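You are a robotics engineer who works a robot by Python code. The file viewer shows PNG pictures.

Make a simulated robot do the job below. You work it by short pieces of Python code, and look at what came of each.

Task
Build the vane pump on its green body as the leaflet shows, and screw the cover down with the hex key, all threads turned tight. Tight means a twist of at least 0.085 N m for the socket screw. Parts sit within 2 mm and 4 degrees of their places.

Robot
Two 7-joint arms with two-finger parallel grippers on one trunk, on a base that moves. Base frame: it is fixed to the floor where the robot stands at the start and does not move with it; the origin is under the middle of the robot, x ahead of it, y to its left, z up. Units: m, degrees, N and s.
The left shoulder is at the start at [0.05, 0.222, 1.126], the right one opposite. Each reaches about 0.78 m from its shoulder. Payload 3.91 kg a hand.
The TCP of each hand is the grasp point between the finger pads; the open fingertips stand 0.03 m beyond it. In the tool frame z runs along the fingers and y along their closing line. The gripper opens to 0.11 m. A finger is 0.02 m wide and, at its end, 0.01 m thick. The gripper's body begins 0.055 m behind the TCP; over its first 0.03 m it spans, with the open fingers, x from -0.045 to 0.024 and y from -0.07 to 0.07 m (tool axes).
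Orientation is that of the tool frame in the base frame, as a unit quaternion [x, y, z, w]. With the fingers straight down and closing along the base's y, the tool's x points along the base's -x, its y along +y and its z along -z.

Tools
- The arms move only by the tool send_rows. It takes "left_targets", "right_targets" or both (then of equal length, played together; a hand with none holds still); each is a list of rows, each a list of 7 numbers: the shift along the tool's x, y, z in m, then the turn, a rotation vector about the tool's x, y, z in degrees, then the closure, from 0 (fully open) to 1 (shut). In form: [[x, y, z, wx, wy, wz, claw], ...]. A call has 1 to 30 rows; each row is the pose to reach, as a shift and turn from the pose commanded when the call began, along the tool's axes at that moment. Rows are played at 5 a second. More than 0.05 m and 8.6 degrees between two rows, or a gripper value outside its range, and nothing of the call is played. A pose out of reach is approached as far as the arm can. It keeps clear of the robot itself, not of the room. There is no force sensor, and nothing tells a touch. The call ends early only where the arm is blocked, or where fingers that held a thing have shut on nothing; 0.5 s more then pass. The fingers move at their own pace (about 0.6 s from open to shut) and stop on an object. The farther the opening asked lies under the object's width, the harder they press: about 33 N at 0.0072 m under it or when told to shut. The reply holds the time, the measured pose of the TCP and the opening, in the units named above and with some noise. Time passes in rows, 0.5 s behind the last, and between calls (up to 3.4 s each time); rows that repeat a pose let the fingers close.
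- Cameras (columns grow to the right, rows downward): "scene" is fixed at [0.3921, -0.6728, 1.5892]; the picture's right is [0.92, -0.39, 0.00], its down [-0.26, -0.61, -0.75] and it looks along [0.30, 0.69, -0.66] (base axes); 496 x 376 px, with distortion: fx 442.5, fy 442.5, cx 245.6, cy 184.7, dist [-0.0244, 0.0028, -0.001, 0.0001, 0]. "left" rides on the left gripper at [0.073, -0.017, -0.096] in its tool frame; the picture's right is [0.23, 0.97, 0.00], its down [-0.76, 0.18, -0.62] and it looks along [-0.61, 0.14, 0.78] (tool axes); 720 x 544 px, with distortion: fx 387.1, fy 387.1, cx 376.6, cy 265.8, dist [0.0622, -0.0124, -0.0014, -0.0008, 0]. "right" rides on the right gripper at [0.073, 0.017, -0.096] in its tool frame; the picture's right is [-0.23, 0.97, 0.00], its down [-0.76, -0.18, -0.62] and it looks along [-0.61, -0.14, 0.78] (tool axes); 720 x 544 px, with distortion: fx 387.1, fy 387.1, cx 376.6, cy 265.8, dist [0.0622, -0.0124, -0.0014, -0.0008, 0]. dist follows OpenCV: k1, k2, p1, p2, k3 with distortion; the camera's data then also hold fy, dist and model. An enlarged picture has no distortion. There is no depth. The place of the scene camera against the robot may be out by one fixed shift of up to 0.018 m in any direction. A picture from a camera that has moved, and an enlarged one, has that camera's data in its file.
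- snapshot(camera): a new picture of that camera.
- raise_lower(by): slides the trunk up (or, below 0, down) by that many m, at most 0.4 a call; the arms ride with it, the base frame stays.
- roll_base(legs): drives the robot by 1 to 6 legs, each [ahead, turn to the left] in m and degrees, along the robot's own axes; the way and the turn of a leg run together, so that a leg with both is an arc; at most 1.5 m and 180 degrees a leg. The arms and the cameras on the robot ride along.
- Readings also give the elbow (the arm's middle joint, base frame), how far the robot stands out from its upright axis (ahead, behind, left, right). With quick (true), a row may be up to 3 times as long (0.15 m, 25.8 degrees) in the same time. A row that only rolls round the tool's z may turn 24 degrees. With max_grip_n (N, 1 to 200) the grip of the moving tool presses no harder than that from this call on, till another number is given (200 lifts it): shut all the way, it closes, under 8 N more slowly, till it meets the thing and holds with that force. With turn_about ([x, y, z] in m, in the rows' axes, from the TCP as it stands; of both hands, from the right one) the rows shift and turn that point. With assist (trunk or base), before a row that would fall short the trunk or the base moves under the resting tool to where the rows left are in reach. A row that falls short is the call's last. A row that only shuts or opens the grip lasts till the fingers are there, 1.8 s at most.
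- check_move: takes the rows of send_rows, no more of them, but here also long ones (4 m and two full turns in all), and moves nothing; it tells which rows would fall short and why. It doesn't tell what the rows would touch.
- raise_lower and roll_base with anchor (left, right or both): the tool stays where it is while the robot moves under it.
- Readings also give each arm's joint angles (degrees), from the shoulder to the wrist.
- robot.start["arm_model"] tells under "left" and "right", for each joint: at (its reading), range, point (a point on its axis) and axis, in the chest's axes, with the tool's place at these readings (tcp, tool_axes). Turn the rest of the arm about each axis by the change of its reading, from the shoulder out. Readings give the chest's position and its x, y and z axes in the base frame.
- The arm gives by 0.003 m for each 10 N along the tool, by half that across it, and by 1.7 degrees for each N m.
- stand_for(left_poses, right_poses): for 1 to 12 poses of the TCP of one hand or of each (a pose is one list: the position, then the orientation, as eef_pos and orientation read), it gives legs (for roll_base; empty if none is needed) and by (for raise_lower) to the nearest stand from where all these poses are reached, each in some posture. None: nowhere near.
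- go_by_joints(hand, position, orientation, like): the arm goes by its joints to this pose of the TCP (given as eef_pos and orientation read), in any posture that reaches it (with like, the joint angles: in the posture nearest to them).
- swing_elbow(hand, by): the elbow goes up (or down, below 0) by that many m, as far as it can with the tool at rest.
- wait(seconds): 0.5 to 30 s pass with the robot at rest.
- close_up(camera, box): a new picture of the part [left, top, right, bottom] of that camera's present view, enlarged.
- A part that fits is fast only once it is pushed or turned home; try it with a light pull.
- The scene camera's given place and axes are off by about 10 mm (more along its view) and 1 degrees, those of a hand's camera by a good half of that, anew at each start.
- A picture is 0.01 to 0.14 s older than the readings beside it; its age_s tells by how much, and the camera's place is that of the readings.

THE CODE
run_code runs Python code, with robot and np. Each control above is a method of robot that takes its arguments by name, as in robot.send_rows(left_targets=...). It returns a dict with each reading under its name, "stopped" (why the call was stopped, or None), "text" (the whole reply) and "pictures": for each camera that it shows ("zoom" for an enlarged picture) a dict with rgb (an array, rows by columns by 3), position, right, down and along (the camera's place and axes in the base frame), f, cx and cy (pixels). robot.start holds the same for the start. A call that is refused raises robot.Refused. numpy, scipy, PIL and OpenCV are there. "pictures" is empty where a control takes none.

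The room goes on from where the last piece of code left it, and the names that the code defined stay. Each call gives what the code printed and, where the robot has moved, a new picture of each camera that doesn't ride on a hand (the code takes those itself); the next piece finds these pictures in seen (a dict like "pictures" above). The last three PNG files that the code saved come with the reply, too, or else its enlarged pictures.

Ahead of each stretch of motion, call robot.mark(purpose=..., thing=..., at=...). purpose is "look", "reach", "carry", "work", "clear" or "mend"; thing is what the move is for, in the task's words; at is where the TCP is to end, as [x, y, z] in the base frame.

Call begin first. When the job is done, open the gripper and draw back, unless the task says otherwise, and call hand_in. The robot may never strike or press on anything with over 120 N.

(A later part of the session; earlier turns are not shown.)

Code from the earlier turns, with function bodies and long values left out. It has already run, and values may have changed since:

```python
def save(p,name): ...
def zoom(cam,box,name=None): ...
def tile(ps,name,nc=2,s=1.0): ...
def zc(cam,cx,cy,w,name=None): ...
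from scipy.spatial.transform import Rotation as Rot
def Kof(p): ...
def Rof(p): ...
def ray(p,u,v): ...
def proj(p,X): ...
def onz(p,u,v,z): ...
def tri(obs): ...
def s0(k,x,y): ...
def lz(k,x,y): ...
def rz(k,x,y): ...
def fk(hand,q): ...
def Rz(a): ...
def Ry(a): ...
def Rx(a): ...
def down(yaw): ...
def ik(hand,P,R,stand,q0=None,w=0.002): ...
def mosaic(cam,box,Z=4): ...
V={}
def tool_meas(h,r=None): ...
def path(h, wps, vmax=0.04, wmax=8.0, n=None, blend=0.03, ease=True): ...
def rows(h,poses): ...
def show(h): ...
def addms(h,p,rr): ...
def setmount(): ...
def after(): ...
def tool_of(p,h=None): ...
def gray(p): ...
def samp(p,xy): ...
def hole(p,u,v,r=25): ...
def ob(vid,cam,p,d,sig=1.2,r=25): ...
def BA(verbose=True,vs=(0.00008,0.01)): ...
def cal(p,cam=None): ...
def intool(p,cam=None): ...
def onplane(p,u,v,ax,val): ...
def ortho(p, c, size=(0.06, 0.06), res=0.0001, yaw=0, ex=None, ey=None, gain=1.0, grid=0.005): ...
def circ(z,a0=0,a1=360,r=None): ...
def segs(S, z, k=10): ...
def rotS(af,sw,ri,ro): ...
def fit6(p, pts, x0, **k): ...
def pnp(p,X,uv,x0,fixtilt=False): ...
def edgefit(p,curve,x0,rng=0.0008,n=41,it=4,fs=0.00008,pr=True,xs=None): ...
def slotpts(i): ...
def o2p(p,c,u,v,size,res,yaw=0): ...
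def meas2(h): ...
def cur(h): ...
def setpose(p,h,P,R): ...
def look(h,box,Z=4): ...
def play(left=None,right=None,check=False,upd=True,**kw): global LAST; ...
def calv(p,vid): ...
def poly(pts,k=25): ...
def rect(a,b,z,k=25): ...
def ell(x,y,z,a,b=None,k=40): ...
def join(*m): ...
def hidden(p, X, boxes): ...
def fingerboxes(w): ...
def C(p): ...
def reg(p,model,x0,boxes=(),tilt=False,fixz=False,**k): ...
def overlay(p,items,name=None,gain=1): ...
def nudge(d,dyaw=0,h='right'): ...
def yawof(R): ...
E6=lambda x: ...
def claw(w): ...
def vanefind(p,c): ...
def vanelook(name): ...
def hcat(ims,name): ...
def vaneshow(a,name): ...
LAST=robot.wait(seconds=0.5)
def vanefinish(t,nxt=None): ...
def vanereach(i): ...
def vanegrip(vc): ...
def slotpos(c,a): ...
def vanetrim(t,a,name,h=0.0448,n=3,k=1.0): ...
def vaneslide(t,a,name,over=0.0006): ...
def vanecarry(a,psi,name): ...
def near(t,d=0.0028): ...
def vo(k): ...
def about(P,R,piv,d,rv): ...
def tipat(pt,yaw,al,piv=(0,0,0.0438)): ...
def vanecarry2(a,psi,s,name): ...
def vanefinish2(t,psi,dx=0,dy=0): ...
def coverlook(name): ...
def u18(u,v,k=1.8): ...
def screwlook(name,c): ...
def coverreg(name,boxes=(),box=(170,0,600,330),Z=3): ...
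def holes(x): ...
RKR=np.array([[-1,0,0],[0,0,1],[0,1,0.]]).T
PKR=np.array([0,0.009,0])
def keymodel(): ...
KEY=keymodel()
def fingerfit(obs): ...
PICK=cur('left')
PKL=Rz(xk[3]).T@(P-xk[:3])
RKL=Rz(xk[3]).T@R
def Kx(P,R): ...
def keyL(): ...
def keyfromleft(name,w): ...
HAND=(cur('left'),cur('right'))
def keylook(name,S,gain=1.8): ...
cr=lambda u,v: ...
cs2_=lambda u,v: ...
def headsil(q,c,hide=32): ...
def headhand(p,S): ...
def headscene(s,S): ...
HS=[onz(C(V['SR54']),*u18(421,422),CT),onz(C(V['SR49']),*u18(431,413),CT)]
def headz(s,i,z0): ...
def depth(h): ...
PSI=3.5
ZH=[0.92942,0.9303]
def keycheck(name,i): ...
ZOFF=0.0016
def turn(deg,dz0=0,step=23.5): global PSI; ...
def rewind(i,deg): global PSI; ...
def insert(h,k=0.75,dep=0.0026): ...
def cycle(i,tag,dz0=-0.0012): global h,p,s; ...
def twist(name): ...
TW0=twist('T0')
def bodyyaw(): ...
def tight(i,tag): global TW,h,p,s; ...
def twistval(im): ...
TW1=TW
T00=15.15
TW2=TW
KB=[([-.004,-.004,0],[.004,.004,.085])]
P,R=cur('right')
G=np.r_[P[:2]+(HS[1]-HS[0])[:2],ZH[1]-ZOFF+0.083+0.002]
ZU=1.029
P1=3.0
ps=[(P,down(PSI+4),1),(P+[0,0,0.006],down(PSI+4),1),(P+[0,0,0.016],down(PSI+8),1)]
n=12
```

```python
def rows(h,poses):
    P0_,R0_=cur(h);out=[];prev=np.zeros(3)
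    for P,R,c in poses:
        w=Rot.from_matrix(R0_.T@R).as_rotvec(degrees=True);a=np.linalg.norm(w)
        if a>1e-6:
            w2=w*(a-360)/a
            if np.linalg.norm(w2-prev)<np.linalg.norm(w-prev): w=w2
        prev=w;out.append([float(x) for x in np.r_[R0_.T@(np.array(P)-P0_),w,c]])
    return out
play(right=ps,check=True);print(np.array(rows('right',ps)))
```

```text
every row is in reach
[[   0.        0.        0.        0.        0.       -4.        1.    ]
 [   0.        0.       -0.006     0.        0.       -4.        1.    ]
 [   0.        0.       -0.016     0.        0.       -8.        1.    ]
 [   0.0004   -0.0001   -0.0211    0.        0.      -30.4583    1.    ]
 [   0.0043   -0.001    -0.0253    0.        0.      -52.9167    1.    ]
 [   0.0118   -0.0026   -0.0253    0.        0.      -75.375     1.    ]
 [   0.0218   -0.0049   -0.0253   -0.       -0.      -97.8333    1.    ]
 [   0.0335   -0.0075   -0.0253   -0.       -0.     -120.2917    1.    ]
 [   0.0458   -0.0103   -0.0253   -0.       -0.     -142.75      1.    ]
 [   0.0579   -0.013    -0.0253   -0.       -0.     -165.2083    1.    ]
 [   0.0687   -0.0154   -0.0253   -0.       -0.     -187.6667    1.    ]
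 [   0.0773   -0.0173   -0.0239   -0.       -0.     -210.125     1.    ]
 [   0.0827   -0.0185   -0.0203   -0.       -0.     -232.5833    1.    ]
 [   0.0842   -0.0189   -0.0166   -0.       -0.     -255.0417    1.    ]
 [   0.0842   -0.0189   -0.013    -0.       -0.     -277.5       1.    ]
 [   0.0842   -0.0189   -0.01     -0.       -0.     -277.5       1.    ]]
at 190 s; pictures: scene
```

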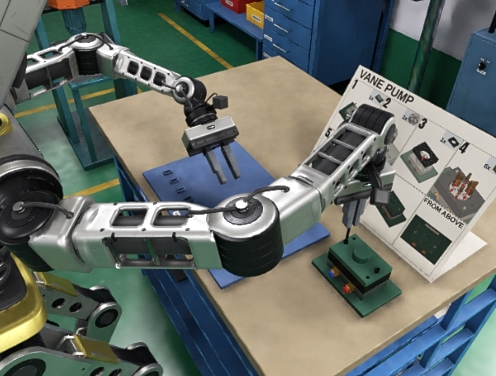

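```python
robot.mark(purpose='carry',thing='hex key',at=G.tolist())
try: r=play(right=ps,upd=False)
except robot.Refused as ex:
    print('refused',ex);r=play(right=ps,upd=False,quick=True)
assert not r['stopped'];PSI=P1
p,s,h=keycheck('R81',1);print(twistval(twist('T'))-T00)
```

```text
refused row 4 steps farther than a row can; nothing moved
t 193.8 stopped None ["right joints allow a turn about the tool's z of: [340.0, 0.0]"]
right P [ 0.8313 -0.3045  1.0137] ypr [ 3.  0. -0.] w 0.0043 q [102.7, 52.8, -97.1, 49.2, -86.1, 97.4, -171.9]
   meas-aim mm [ 1.04 -0.32 -0.55] deg [0.09 0.13 0.12]
head in tool [ 0.1   0.31 84.8 ] scene head z 0.9305 0.08 depth if in -1.93
0.216483986336641
at 194 s; pictures: scene, a.png
```

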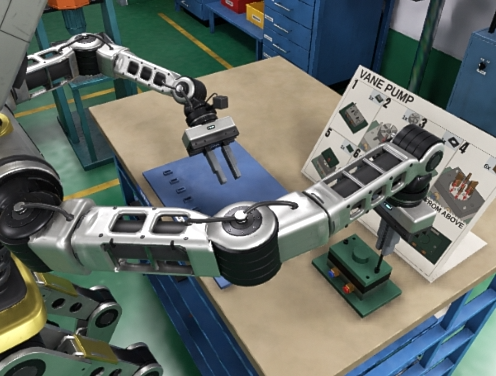

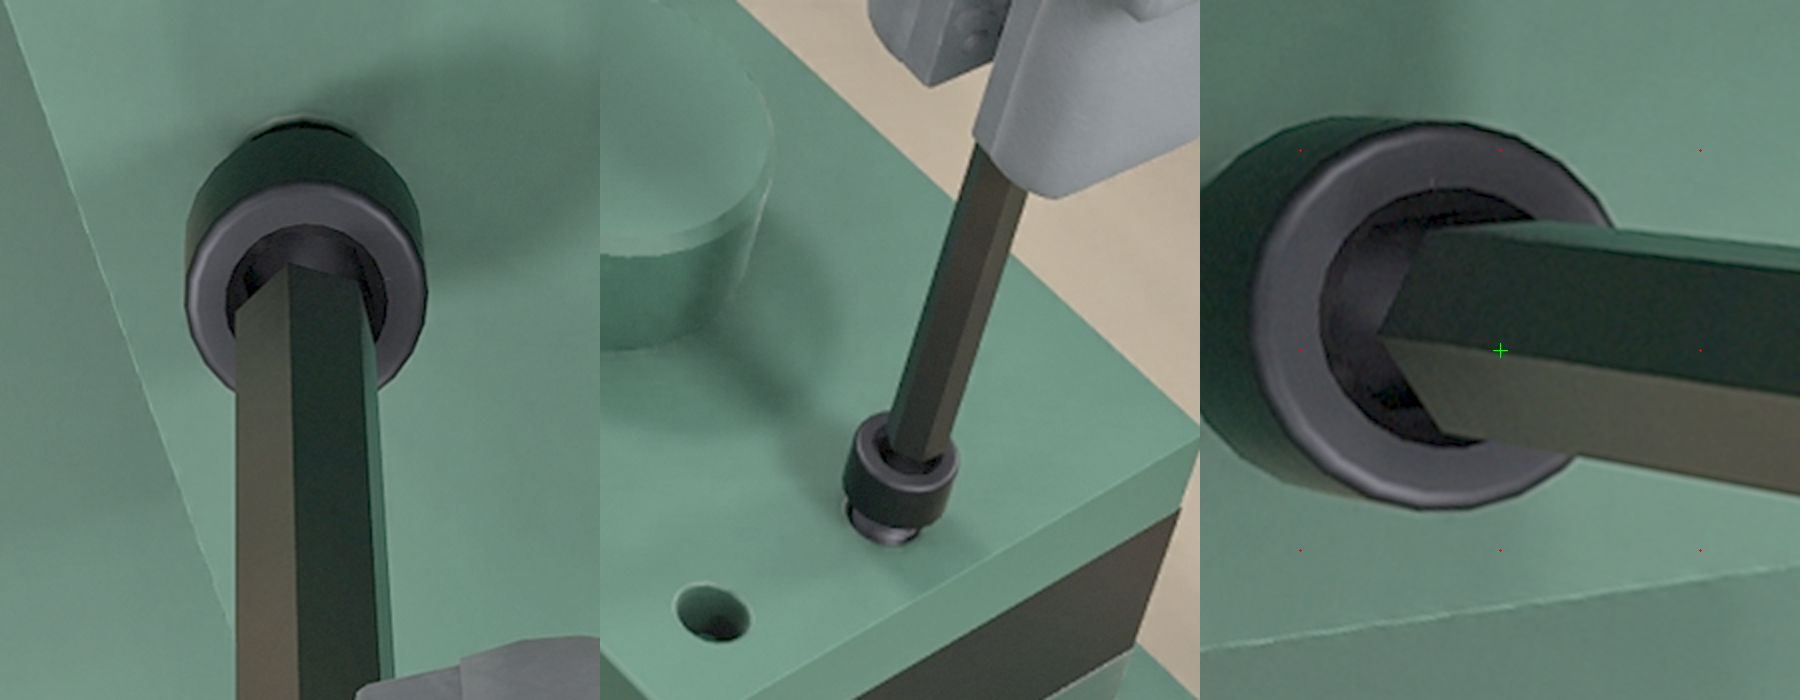

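```python
print([onplane(intool(V['R81']),*cr(*uv),2,0.083)*1000 for uv in[(289,264),(236,315),(361,282)]])
TX=np.array([-0.00025,0.0002,0.083])
def insert(h,k=0.75,dep=0.0026):
    P,R=cur('right');e=R.T@(h-P)-TX;d=R@(e*[k,k,0]);z=max(e[2],0)
    robot.mark(purpose='work',thing='socket screw',at=(P+d-[0,0,z+dep]).tolist())
    play(right=[(P+d*0.8-[0,0,z*0.3],R,1),(P+d-[0,0,z*0.8],R,1),(P+d-[0,0,z+0.001],R,1),(P+d-[0,0,z+dep],R,1)],upd=False)
def depth(h):
    P,R=cur('right');e=R.T@(h-P);return 0.083-((e[2]+0.0974)*(0.0722-TX[0])/(0.0722-e[0])-0.0974)
insert(h);p,s,h=keycheck('R82',1)
```

```text
[array([ 2.5659,  0.1528, 83.    ]), array([ 1.0034, -2.3894, 83.    ]), array([ 1.1811,  2.7913, 83.    ])]
t 195.0 stopped None ["right joints allow a turn about the tool's z of: [340.0, 0.0]"]
right P [ 0.8311 -0.3044  1.0093] ypr [ 3.  0. -0.] w 0.0043 q [102.3, 53.3, -97.1, 50.1, -86.0, 96.9, -171.3]
   meas-aim mm [-0.04  0.11 -0.29] deg [ 0.13  0.03 -0.07]
head in tool [-0.21  0.16 80.4 ] scene head z 0.9305 0.08 depth if in 2.5
at 195 s; pictures: scene, a.png
```

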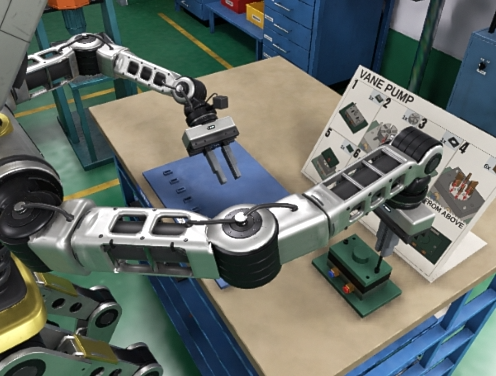

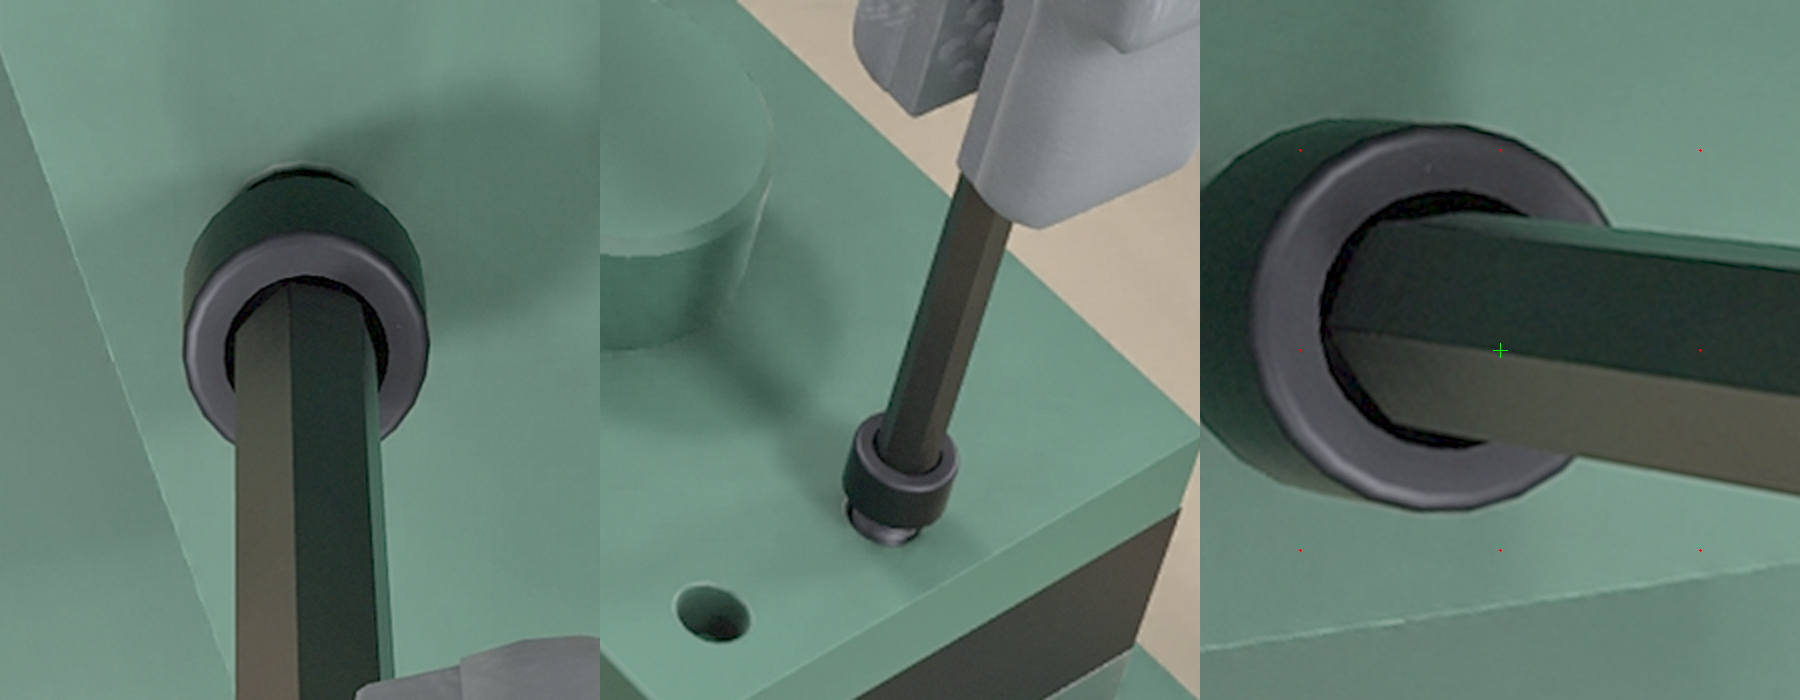

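```python
def cycle(i,tag,dz0=-0.0011,deg=301.5):
    global p,s,h
    assert depth(h)>0.0014;z0=ZH[i]
    turn(deg,dz0);p,s,h=keycheck(tag+'a',i)
    assert LAST['right_gripper_width']<0.0046 and not LAST['stopped'] and z0-ZH[i]>0.0005
    rewind(i,301.5);p,s,h=keycheck(tag+'b',i)
    assert near(h,0.0013)
    insert(h);p,s,h=keycheck(tag+'c',i)
cycle(1,'R83',deg=305);cycle(1,'R84')
```

```text
t 198.2 stopped None ["right joints allow a turn about the tool's z of: [40.0, -300.0]"]
right P [ 0.8311 -0.3044  1.0073] ypr [58.  0. -0.] w 0.0043 q [102.7, 53.4, -98.7, 50.6, -85.3, 95.9, 133.8]
   meas-aim mm [ 0.2  -0.54  0.79] deg [-0.05 -0.13  0.2 ]
head in tool [-0.08  0.18 79.24] scene head z 0.92971 0.09 depth if in 3.35
t 201.8 stopped None ["right joints allow a turn about the tool's z of: [340.0, 0.0]"]
right P [ 0.8311 -0.3044  1.0125] ypr [-0.5  0.  -0. ] w 0.0043 q [101.3, 53.1, -94.4, 49.7, -87.8, 98.1, -167.6]
   meas-aim mm [-0.55 -0.46  0.97] deg [-0.06  0.14 -0.15]
head in tool [-0.16  0.21 84.42] scene head z 0.92969 0.08 depth if in -1.65
t 202.9 stopped None ["right joints allow a turn about the tool's z of: [340.0, 0.0]"]
right P [ 0.831  -0.3044  1.0085] ypr [-0.5  0.  -0. ] w 0.0042 q [100.7, 53.3, -94.4, 50.0, -87.8, 97.5, -167.6]
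   meas-aim mm [ 0.83 -0.56  0.49] deg [-0.01  0.08 -0.16]
head in tool [-0.21  0.03 80.4 ] scene head z 0.92969 0.08 depth if in 2.51
t 206.1 stopped None ["right joints allow a turn about the tool's z of: [40.0, -300.0]"]
right P [ 0.831  -0.3044  1.0066] ypr [58.  0. -0.] w 0.0042 q [102.9, 53.3, -99.3, 50.4, -84.8, 95.8, 133.7]
   meas-aim mm [ 0.38 -0.97  0.13] deg [-0.13 -0.01  0.3 ]
head in tool [-0.02  0.05 79.27] scene head z 0.92888 0.11 depth if in 3.17
t 209.6 stopped None ["right joints allow a turn about the tool's z of: [340.0, 0.0]"]
right P [ 0.831  -0.3044  1.0117] ypr [-0.5  0.  -0. ] w 0.0042 q [101.3, 53.0, -94.7, 49.9, -87.7, 97.9, -167.6]
   meas-aim mm [ 1.16 -0.64  0.84] deg [-0.15  0.1  -0.02]
head in tool [-0.03 -0.19 84.44] scene head z 0.92885 0.11 depth if in -1.99
t 210.6 stopped None ["right joints allow a turn about the tool's z of: [340.0, 0.0]"]
right P [ 0.8308 -0.3047  1.0076] ypr [-0.5  0.  -0. ] w 0.0042 q [101.0, 53.4, -94.7, 50.2, -87.7, 97.4, -167.5]
   meas-aim mm [1.09 0.48 2.07] deg [-0.12  0.   -0.04]
head in tool [ 0.33  0.31 80.41] scene head z 0.92883 0.11 depth if in 1.16
at 211 s; pictures: scene, a.png
```

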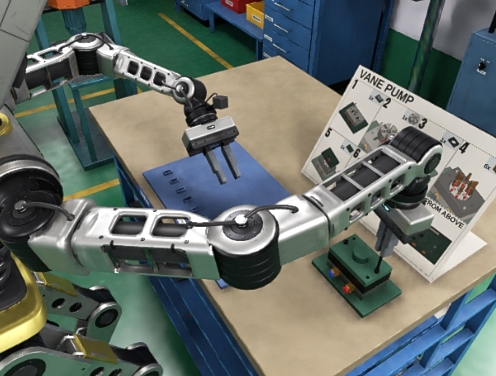

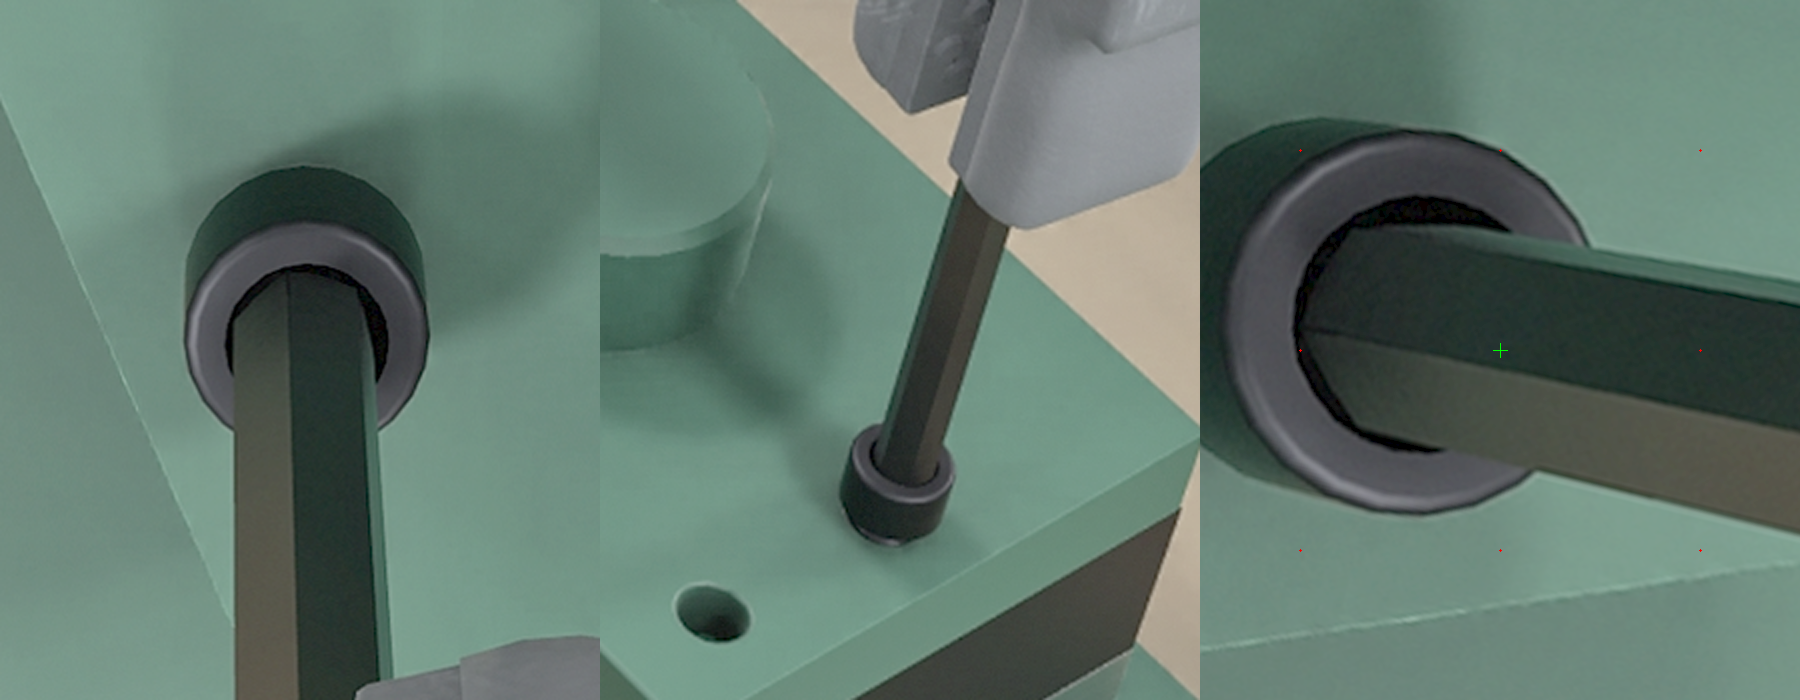

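```python
P,R=cur('right');d=R@[-0.0002,0.0004,0];PSI+=2
play(right=[(P+d,down(PSI),1),(P+d-[0,0,0.0003],down(PSI),1)],upd=False)
p,s,h=keycheck('R85',1)
```

```text
t 211.1 stopped None ["right joints allow a turn about the tool's z of: [340.0, 0.0]"]
right P [ 0.831  -0.3043  1.0073] ypr [ 1.5  0.  -0. ] w 0.0042 q [100.8, 53.5, -94.6, 50.4, -87.6, 97.2, -169.5]
   meas-aim mm [ 0.46 -0.55  0.73] deg [ 0.08 -0.06 -0.01]
head in tool [-0.21  0.15 80.13] scene head z 0.92882 0.1 depth if in 2.77
at 211 s; pictures: scene, a.png
```

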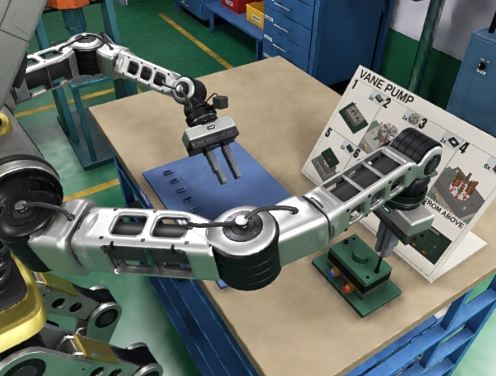

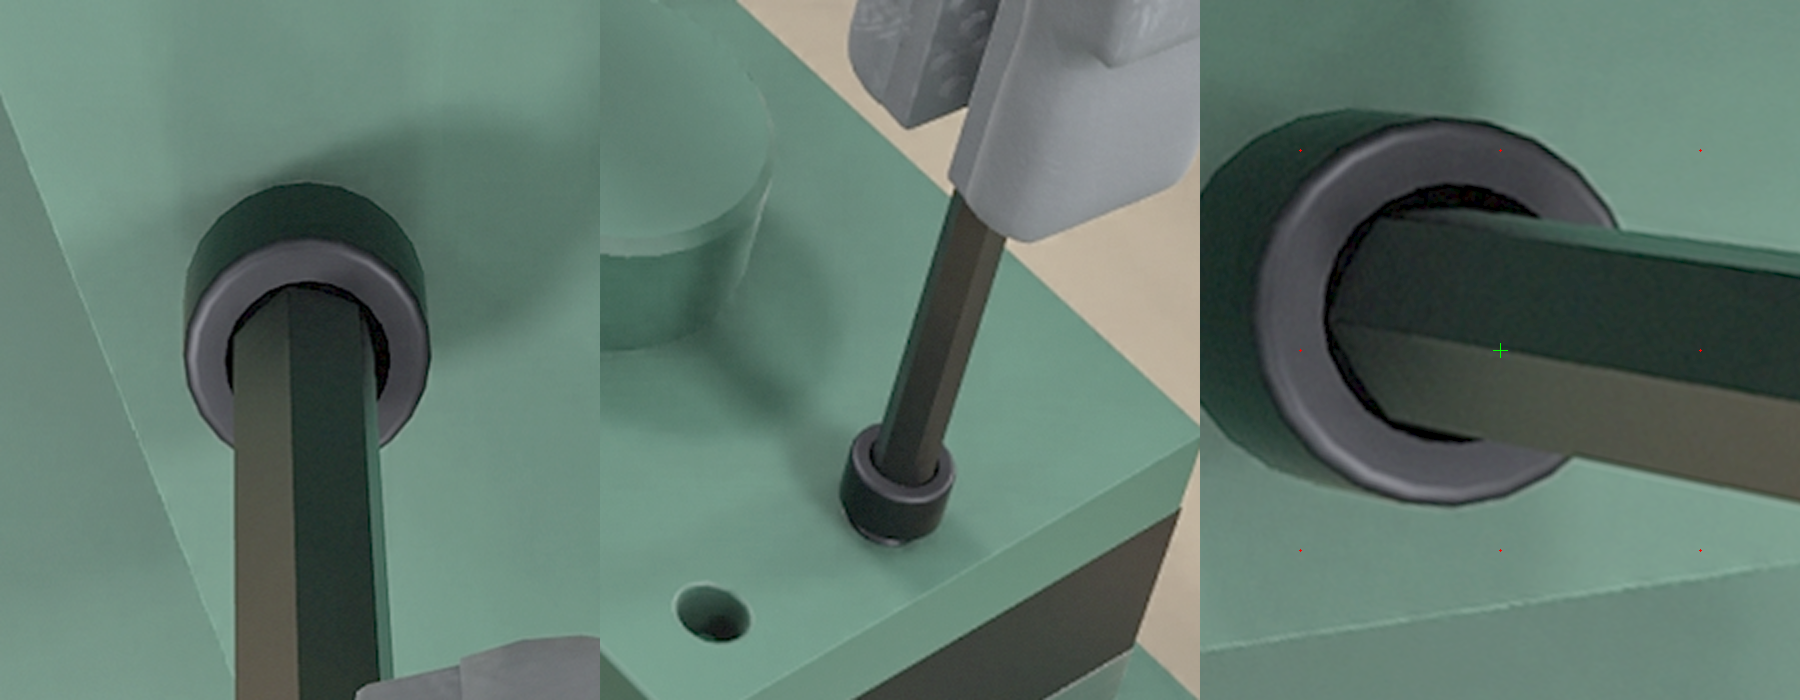

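```python
def cycle(i,tag,dz0=-0.0011,deg=303):
    global p,s,h
    assert depth(h)>0.0018;z0=ZH[i]
    turn(deg,dz0);p,s,h=keycheck(tag+'a',i)
    assert LAST['right_gripper_width']<0.0046 and not LAST['stopped'] and z0-ZH[i]>0.0005
    rewind(i,303);p,s,h=keycheck(tag+'b',i)
    assert near(h,0.0013)
    insert(h,k=0.4);p,s,h=keycheck(tag+'c',i)
cycle(1,'R86',-0.0008);cycle(1,'R87')
```

```text
t 214.3 stopped None ["right joints allow a turn about the tool's z of: [40.0, -300.0]"]
right P [ 0.831  -0.3043  1.0057] ypr [58.5  0.  -0. ] w 0.0042 q [104.1, 53.2, -101.5, 50.5, -83.5, 95.2, 133.2]
   meas-aim mm [ 1.16 -0.09  0.64] deg [ 0.   -0.18  0.13]
head in tool [ 0.15  0.16 79.32] scene head z 0.92798 0.09 depth if in 2.71
t 217.9 stopped None ["right joints allow a turn about the tool's z of: [340.0, 0.0]"]
right P [ 0.831  -0.3043  1.0108] ypr [ 1.5  0.  -0. ] w 0.0042 q [102.7, 53.1, -97.5, 50.0, -86.0, 96.9, -169.9]
   meas-aim mm [ 1.11 -1.02  0.73] deg [-0.18  0.07  0.14]
head in tool [-0.05  0.58 84.45] scene head z 0.92794 0.08 depth if in -1.96
t 218.9 stopped None ["right joints allow a turn about the tool's z of: [340.0, 0.0]"]
right P [ 0.8309 -0.3041  1.0067] ypr [ 1.5  0.  -0. ] w 0.0042 q [102.2, 53.6, -97.5, 50.9, -86.0, 96.3, -169.2]
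   meas-aim mm [ 0.63 -0.38  0.61] deg [-0.07 -0.08 -0.08]
head in tool [-0.24 -0.05 80.39] scene head z 0.92795 0.09 depth if in 2.6
t 222.0 stopped None ["right joints allow a turn about the tool's z of: [40.0, -300.0]"]
right P [ 0.8309 -0.3041  1.0048] ypr [58.5  0.  -0. ] w 0.0042 q [103.0, 53.4, -99.9, 50.7, -84.5, 95.4, 133.5]
   meas-aim mm [ 0.7  -0.08  0.85] deg [-0.13 -0.1  -0.03]
head in tool [ 0.03  0.14 79.28] scene head z 0.92712 0.09 depth if in 3.03
t 225.5 stopped None ["right joints allow a turn about the tool's z of: [340.0, 0.0]"]
right P [ 0.8309 -0.3041  1.0099] ypr [ 1.5  0.  -0. ] w 0.0042 q [101.7, 53.5, -95.6, 50.8, -87.2, 97.2, -169.3]
   meas-aim mm [0.78 0.01 0.6 ] deg [-0.18 -0.17 -0.03]
head in tool [-0.17 -0.31 84.41] scene head z 0.92711 0.09 depth if in -1.6
t 226.5 stopped None ["right joints allow a turn about the tool's z of: [340.0, 0.0]"]
right P [ 0.8309 -0.3043  1.0059] ypr [ 1.5  0.  -0. ] w 0.0042 q [101.2, 53.7, -95.6, 51.0, -87.2, 96.8, -169.1]
   meas-aim mm [-0.16 -0.37  0.31] deg [-0.23 -0.17 -0.16]
head in tool [ 0.11  0.05 80.4 ] scene head z 0.92711 0.09 depth if in 1.71
at 227 s; pictures: scene, a.png
```

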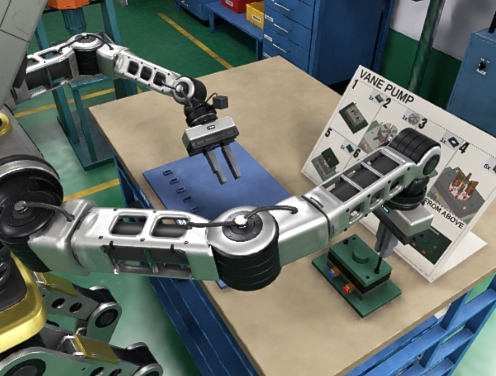

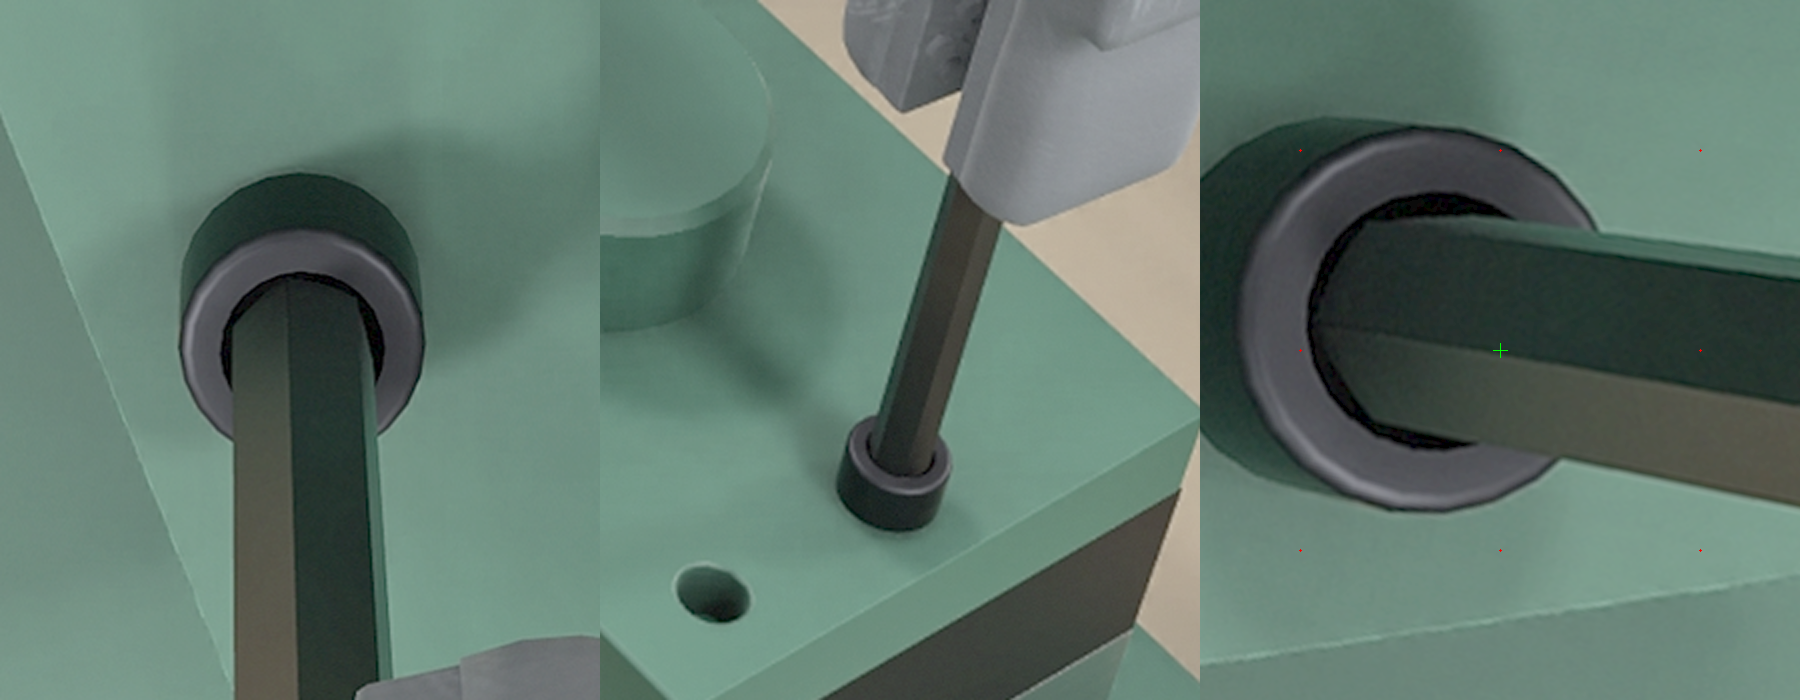

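```python
TW0=twist('T');print(twistval(TW0)-T00)
turn(228,-0.0012);tw=tight(1,'R88')
for k in range(4):
    if tw>0.55 or LAST['right_gripper_width']>0.0044 or LAST['stopped']: break
    turn(20);tw=tight(1,'R89')
TW1=TW;hcat([TW0,TW],'b.png')
```

```text
-0.18185723370677565
t 229.1 stopped None ["right joints allow a turn about the tool's z of: [110.0, -230.0]"]
right P [ 0.8309 -0.3043  1.0041] ypr [133.5   0.   -0. ] w 0.0042 q [102.4, 53.6, -98.4, 51.0, -85.5, 95.6, 58.7]
   meas-aim mm [-0.69 -0.04  1.29] deg [-0.13 -0.25  0.06]
head in tool [ 0.1   0.09 79.12] scene head z 0.92656 0.11 depth if in 3.02
>> psi -226.5 twist -0.19 w 0.0042 cover [ 0.8259 -0.2622  0.92    8.3055]
t 229.6 stopped None ["right joints allow a turn about the tool's z of: [90.0, -250.0]"]
right P [ 0.8309 -0.3043  1.004 ] ypr [113.5   0.   -0. ] w 0.0043 q [102.2, 53.6, -98.2, 51.1, -85.7, 95.7, 78.6]
   meas-aim mm [-0.58  0.22  1.08] deg [-0.16 -0.22  0.23]
head in tool [ 0.14  0.16 79.09] scene head z 0.92653 0.1 depth if in 2.96
>> psi -246.5 twist 0.39 w 0.0043 cover [ 0.8259 -0.2622  0.92    8.3074]
t 230.4 stopped None ["right joints allow a turn about the tool's z of: [70.0, -270.0]"]
right P [ 0.8309 -0.3043  1.004 ] ypr [93.5  0.  -0. ] w 0.0044 q [102.1, 53.7, -97.8, 50.8, -85.6, 95.7, 98.0]
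   meas-aim mm [-0.79 -0.18  1.08] deg [ 0.14 -0.14  0.62]
head in tool [ 0.3   0.49 79.05] scene head z 0.92652 0.11 depth if in 2.6
>> psi -266.5 twist 2.16 w 0.0044 cover [ 0.8259 -0.2622  0.92    8.2989]
at 230 s; pictures: scene, a.png, b.png
```

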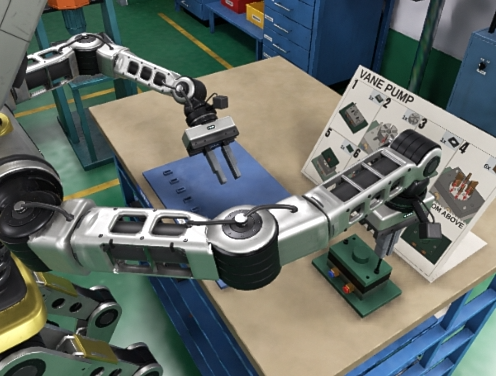

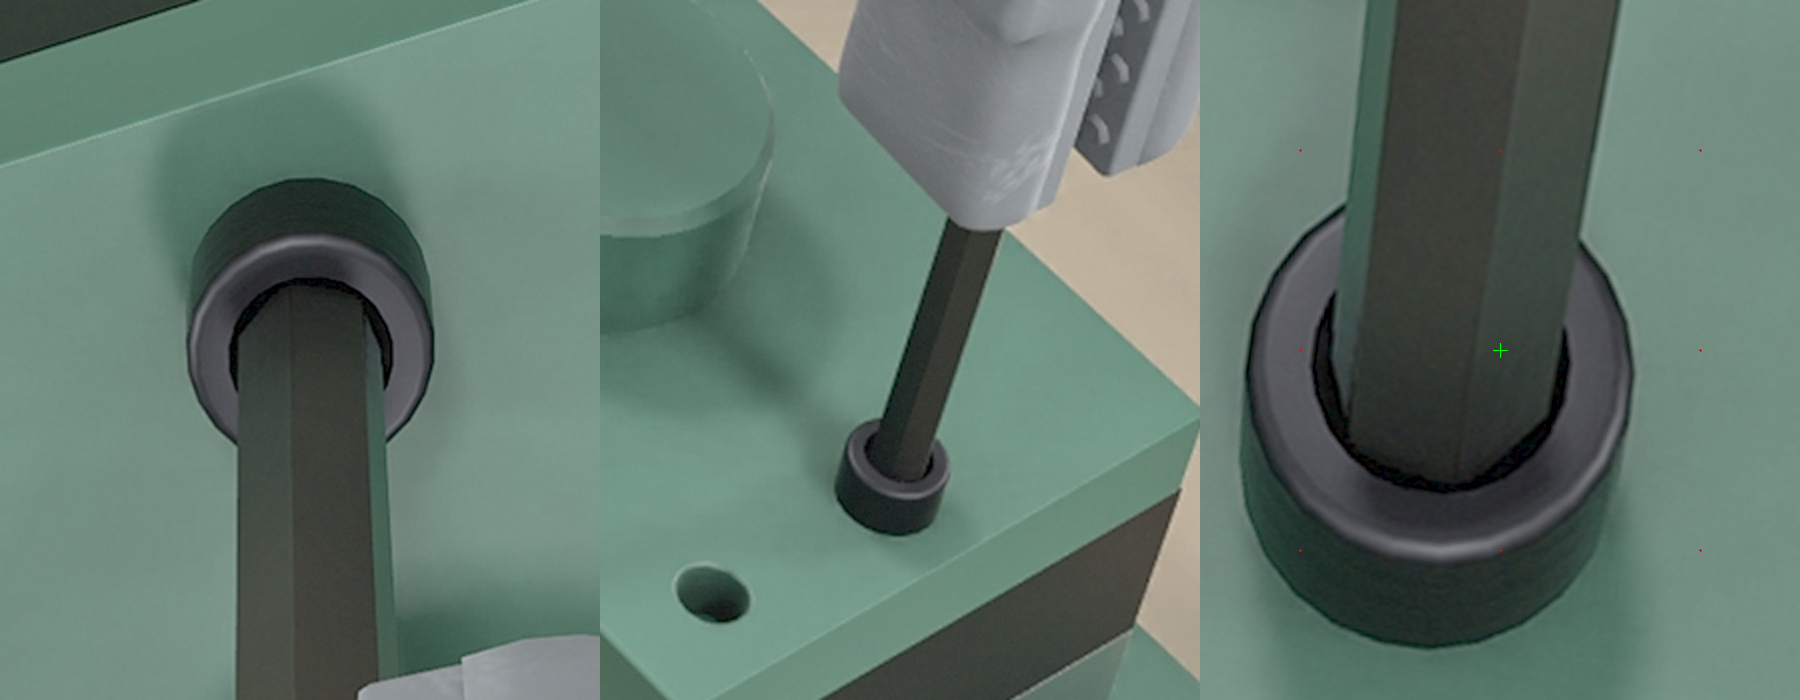

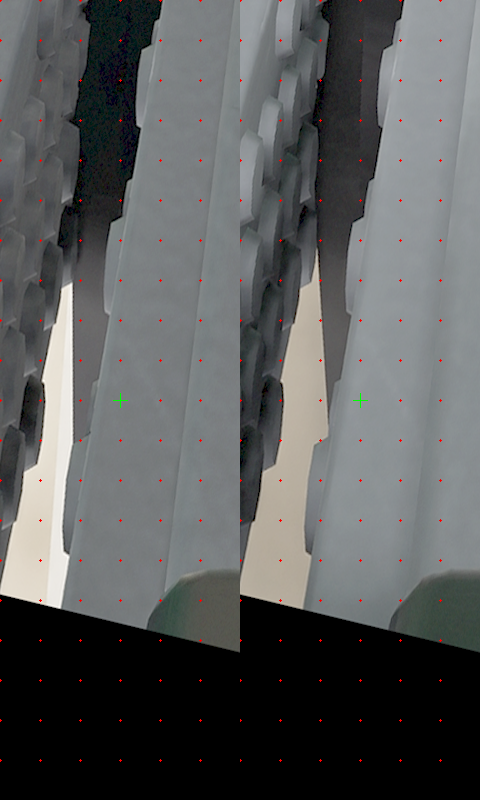

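```python
turn(4.5);tw=tight(1,'R90');hcat([TW0,TW1,TW],'b.png')
P,R=cur('right');PH,RH=HAND[1]
ps=[(P,down(PSI+4),1),(P+[0,0,0.006],down(PSI+4),1),(P+[0,0,0.018],down(PSI+8),1)]
A=P+[0,0,0.018];E=PH-RH@[0,0,0.04];n=15
Rt=Rot.from_matrix(RH@down(8).T).as_rotvec()
for k in range(n):
    f=(k+1)/n;u=np.clip((f-0.08)/0.92,0,1);u=u*u*(2-u);g=min(1,(k+1)/13)
    Q=A+(E-A)*u;Q[2]=np.interp(f,[0,0.15,0.65,1],[A[2],1.036,1.036,E[2]])
    ps.append((Q,Rot.from_rotvec(Rt*u).as_matrix()@down(PSI+8+(8-PSI-8)*g),1))
ps+=[(PH-RH@[0,0,0.022],RH,1),(PH-RH@[0,0,0.007],RH,1),(PH,RH,1)]
play(right=ps,check=True);print([round((q[0]+q[1]@[0,0,.083])[2],3) for q in ps])
```

```text
t 231.0 stopped None ["right joints allow a turn about the tool's z of: [70.0, -270.0]"]
right P [ 0.8309 -0.3043  1.004 ] ypr [89.  0. -0.] w 0.0046 q [102.1, 53.8, -97.8, 51.0, -85.7, 95.7, 102.8]
   meas-aim mm [-0.53  0.28  1.21] deg [ 0.09 -0.28  0.43]
head in tool [ 0.36  0.52 79.05] scene head z 0.92651 0.12 depth if in 2.46
>> psi -271.0 twist 2.64 w 0.0046 cover [ 0.8259 -0.2622  0.92    8.2909]
every row is in reach
[np.float64(0.921), np.float64(0.927), np.float64(0.939), np.float64(0.945), np.float64(0.951), np.float64(0.953), np.float64(0.953), np.float64(0.953), np.float64(0.954), np.float64(0.955), np.float64(0.956), np.float64(0.958), np.float64(0.96), np.float64(0.958), np.float64(0.957), np.float64(0.956), np.float64(0.955), np.float64(0.953), np.float64(0.941), np.float64(0.93), np.float64(0.925)]
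at 231 s; pictures: scene, a.png, b.png
```

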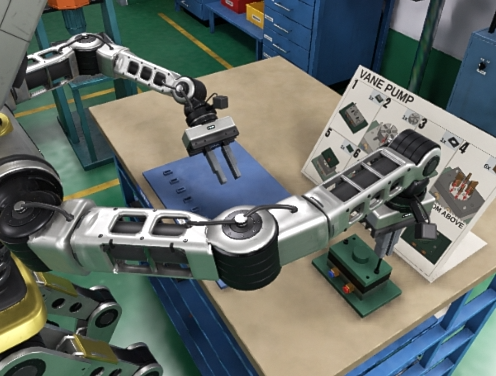

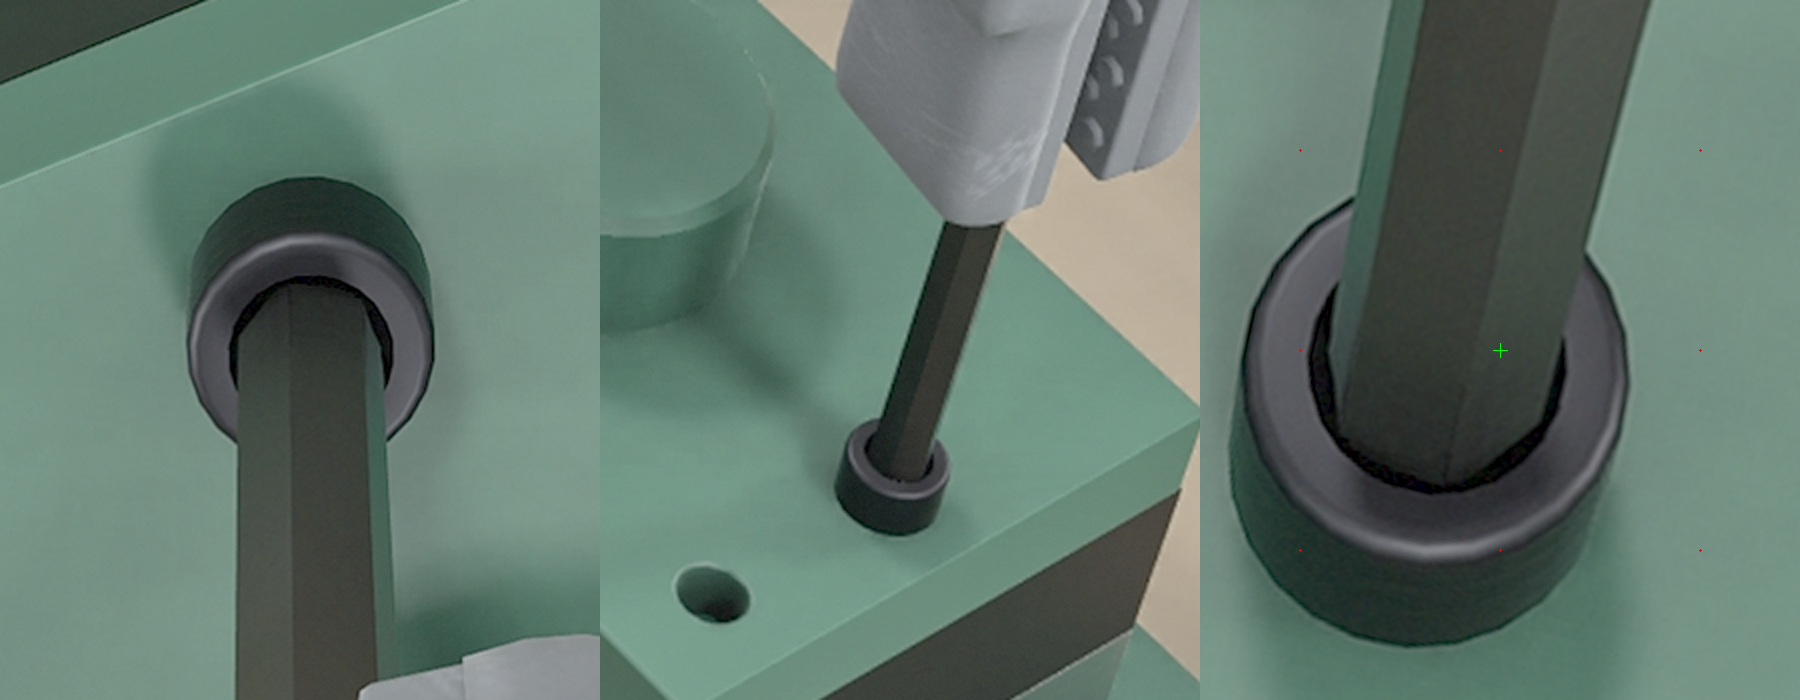

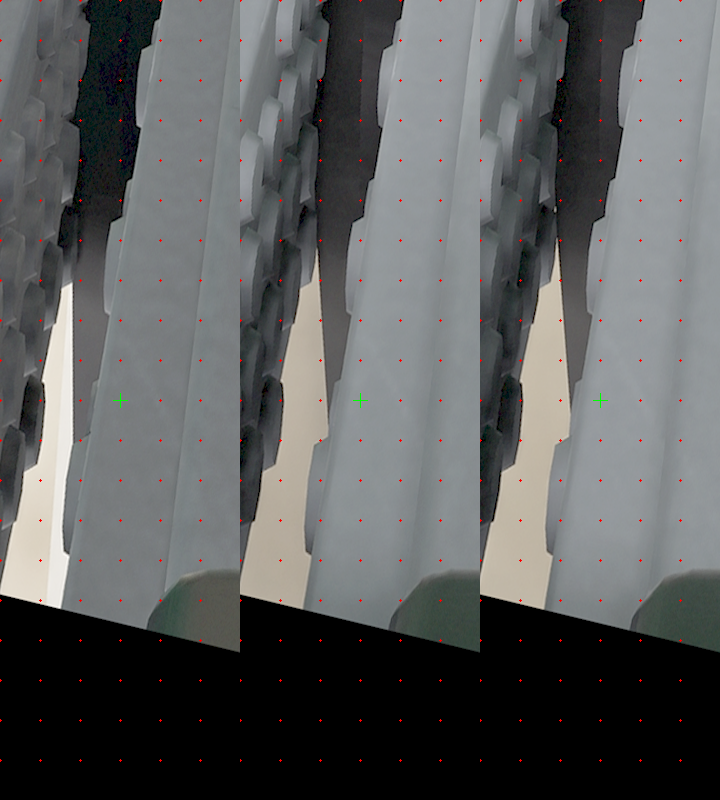

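```python
print(len(ps)); 
for r in ps: print(np.round(r[0],4), r[2] if len(r)>2 else None)
print(cur('right')); print(cur('left'))
print(HAND); print(PICK)
print(LAST['text'])
```

```text
21
[ 0.8309 -0.3043  1.004 ] 1
[ 0.8309 -0.3043  1.01  ] 1
[ 0.8309 -0.3043  1.022 ] 1
[ 0.8309 -0.3043  1.0282] 1
[ 0.8299 -0.303   1.0344] 1
[ 0.8258 -0.2979  1.036 ] 1
[ 0.8191 -0.2894  1.036 ] 1
[ 0.8101 -0.2779  1.036 ] 1
[ 0.799  -0.2639  1.036 ] 1
[ 0.7864 -0.2479  1.036 ] 1
[ 0.7726 -0.2304  1.036 ] 1
[ 0.7578 -0.2117  1.036 ] 1
[ 0.7426 -0.1924  1.0349] 1
[ 0.7272 -0.1729  1.0303] 1
[ 0.712  -0.1536  1.0258] 1
[ 0.6975 -0.1351  1.0213] 1
[ 0.6838 -0.1178  1.0167] 1
[ 0.6715 -0.1022  1.0122] 1
[ 0.6697 -0.0896  0.9995] 1
[ 0.6682 -0.0791  0.9889] 1
[ 0.6675 -0.0742  0.9839] 1
(array([ 0.8309, -0.3043,  1.004 ]), array([[-0.0175, -0.9998,  0.    ],
       [-0.9998,  0.0175,  0.    ],
       [ 0.    ,  0.    , -1.    ]]))
(array([0.6561, 0.0144, 0.9898]), array([[ 0.0837, -0.9897,  0.1159],
       [-0.5658, -0.1429, -0.8121],
       [ 0.8203,  0.0024, -0.5719]]))
((array([ 0.6615, -0.0218,  0.9639]), array([[ 0.0836, -0.9898,  0.1155],
       [-0.5661, -0.1426, -0.8119],
       [ 0.8201,  0.0025, -0.5723]])), (array([ 0.6675, -0.0742,  0.9839]), array([[-0.9901, -0.0988, -0.0997],
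       [-0.1403,  0.7008,  0.6994],
       [ 0.0008,  0.7065, -0.7077]])))
(array([ 0.6573, -0.0343,  0.8953]), array([[ 0.1392, -0.99  ,  0.0245],
       [-0.9748, -0.1413, -0.1727],
       [ 0.1745,  0.0002, -0.9847]]))
time: 231.0
left_eef_pos: [0.6549, 0.0141, 0.9902]
left_orientation: [0.671, -0.579, 0.349, 0.304]
left_gripper_width: 0.0234
left_joint angles: [90.1, 16.3, -95.2, 86.7, -53.2, 38.6, -45.8]
left_elbow: [0.4533, 0.3919, 1.1236]
right_eef_pos: [0.8311, -0.3037, 1.0051]
right_orientation: [-0.704, 0.71, -0.001, 0.002]
right_gripper_width: 0.0046
right_joint angles: [102.1, 53.8, -97.8, 51.0, -85.7, 95.7, 102.8]
right_elbow: [0.5461, -0.3459, 1.1623]
right joints allow a turn about the tool's z of: [70.0, -270.0]
trunk travel left (down, up): [-0.367, 0.115]
robot x, y, heading: [0.1968, 0.0266, 15.1]
stands out: [0.584, 0.293, 0.347, 0.578]
chest position: [0.1984, 0.0256, 1.1261]
chest axes: [[0.965, 0.2622, -0.0002], [-0.2622, 0.965, -0.0002], [0.0001, 0.0002, 1.0]]
at 231 s; pictures: none, as the robot has not moved
```

```python
robot.mark(purpose='carry',thing='hex key',at=PH.tolist())
r=play(right=ps,quick=True)
V['hb0']=look('left',[230,0,520,300],4);p=C(V['hb0'])
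def keyR_():
    P,R=cur('right');K=R@RKR.T;return P-K@PKR,K
print(PKR,RKR,PKL,RKL)
KPn,KRn=keyR_();print(KPn,KRn)
overlay(p,[(KEY,Kx(KPn,KRn))],'a.png',1.4)
zc('scene',362,262,82,'b.png')
```

```text
t 235.5 stopped None ["right joints allow a turn about the tool's z of: [340.0, -20.0]"]
right P [ 0.6672 -0.0736  0.9842] ypr [ 5.72  5.85 44.39] w 0.0047 q [80.0, 71.6, -79.4, 106.3, -56.5, 64.0, -146.7]
   meas-aim mm [-0.32  0.73  0.34] deg [-0.34  0.1   0.13]
[0.    0.009 0.   ] [[-1.  0.  0.]
 [ 0.  0.  1.]
 [ 0.  1.  0.]] [-0.0001  0.0604  0.0231] [[ 0.0035 -1.      0.0004]
 [-0.9847 -0.0036 -0.1745]
 [ 0.1745  0.0002 -0.9847]]
[ 0.6681 -0.0798  0.9906] [[ 0.9898 -0.1019 -0.0991]
 [ 0.1421  0.6958  0.704 ]
 [-0.0028 -0.7109  0.7033]]
at 236 s; pictures: scene, a.png, b.png
```

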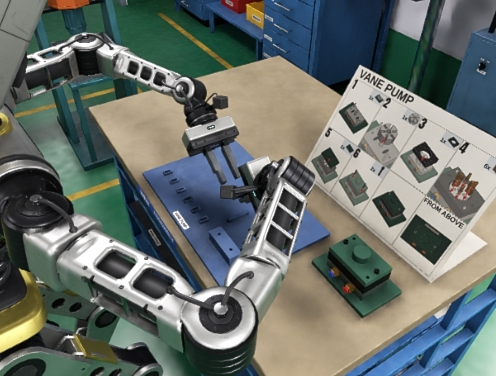

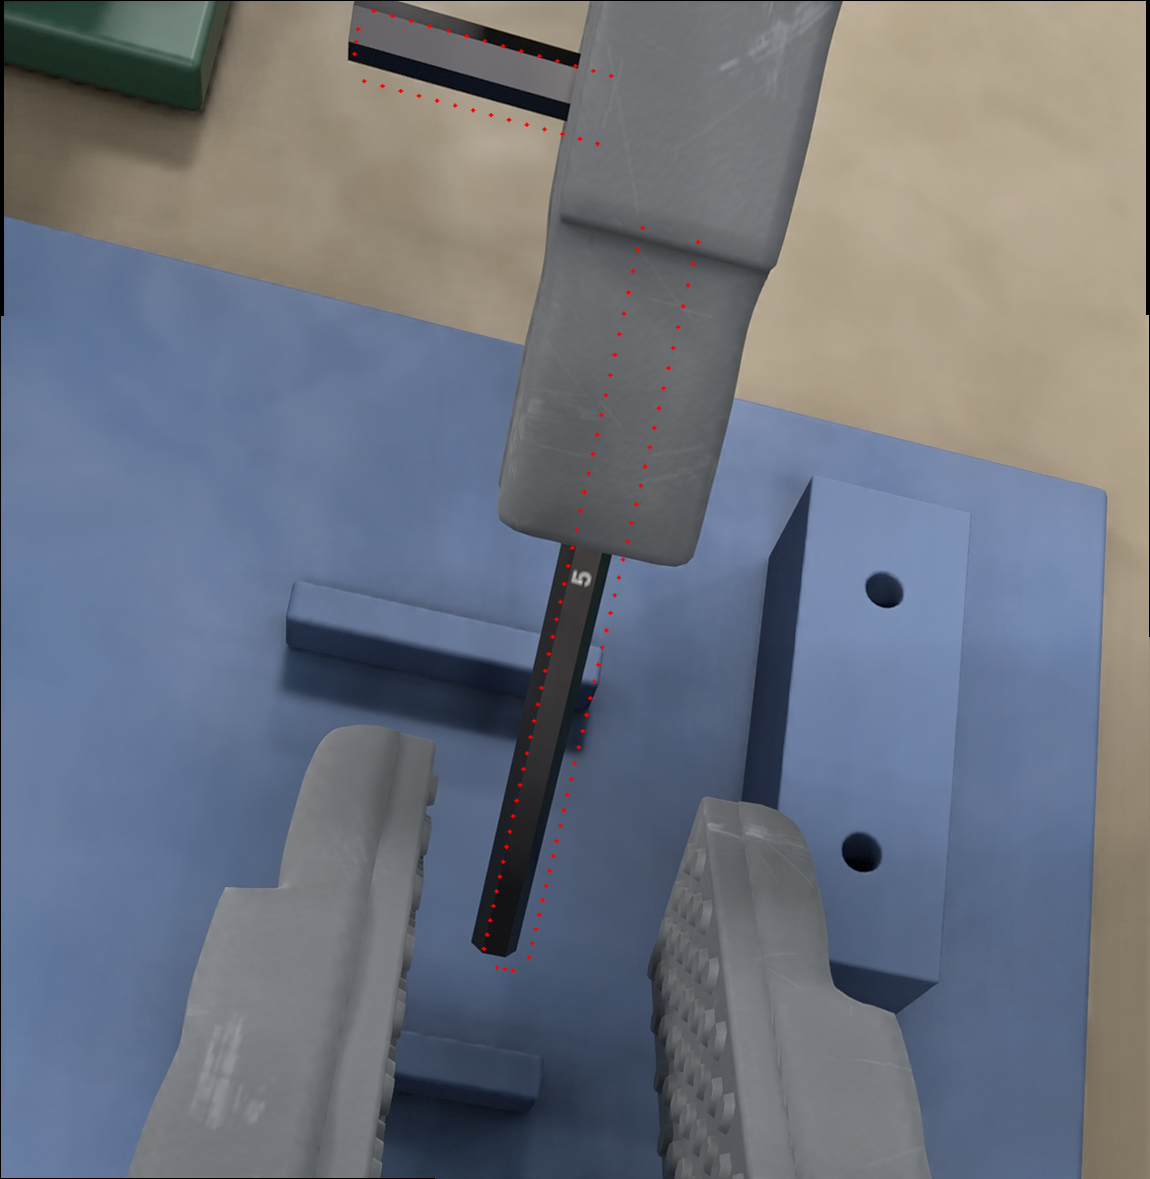

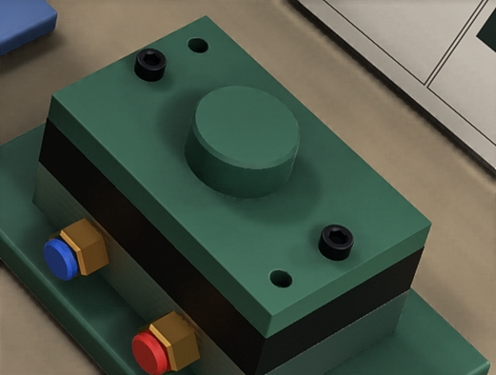

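```python
PL2,RL2=HAND[0];PL2=PL2+RL2@[0,-0.001,0]
robot.mark(purpose='reach',thing='hex key',at=PL2.tolist())
ps=path('left',[(PL2,RL2)],vmax=0.02)+[(PL2,RL2,1.0)]
r=play(left=ps)
p=keyfromleft('hb1',0.0)
```

```text
t 237.3 stopped None ["left joints allow a turn about the tool's z of: [130.0, -290.0]"]
left P [ 0.6622 -0.0221  0.9637] ypr [ 94.79  -6.6  -54.81] w 0.0044 q [87.3, 9.6, -96.6, 81.4, -55.0, 35.9, -45.9]
   meas-aim mm [-1.04 -1.41 -0.86] deg [ 0.06 -0.06 -0.2 ]
at 237 s; pictures: scene, a.png
```

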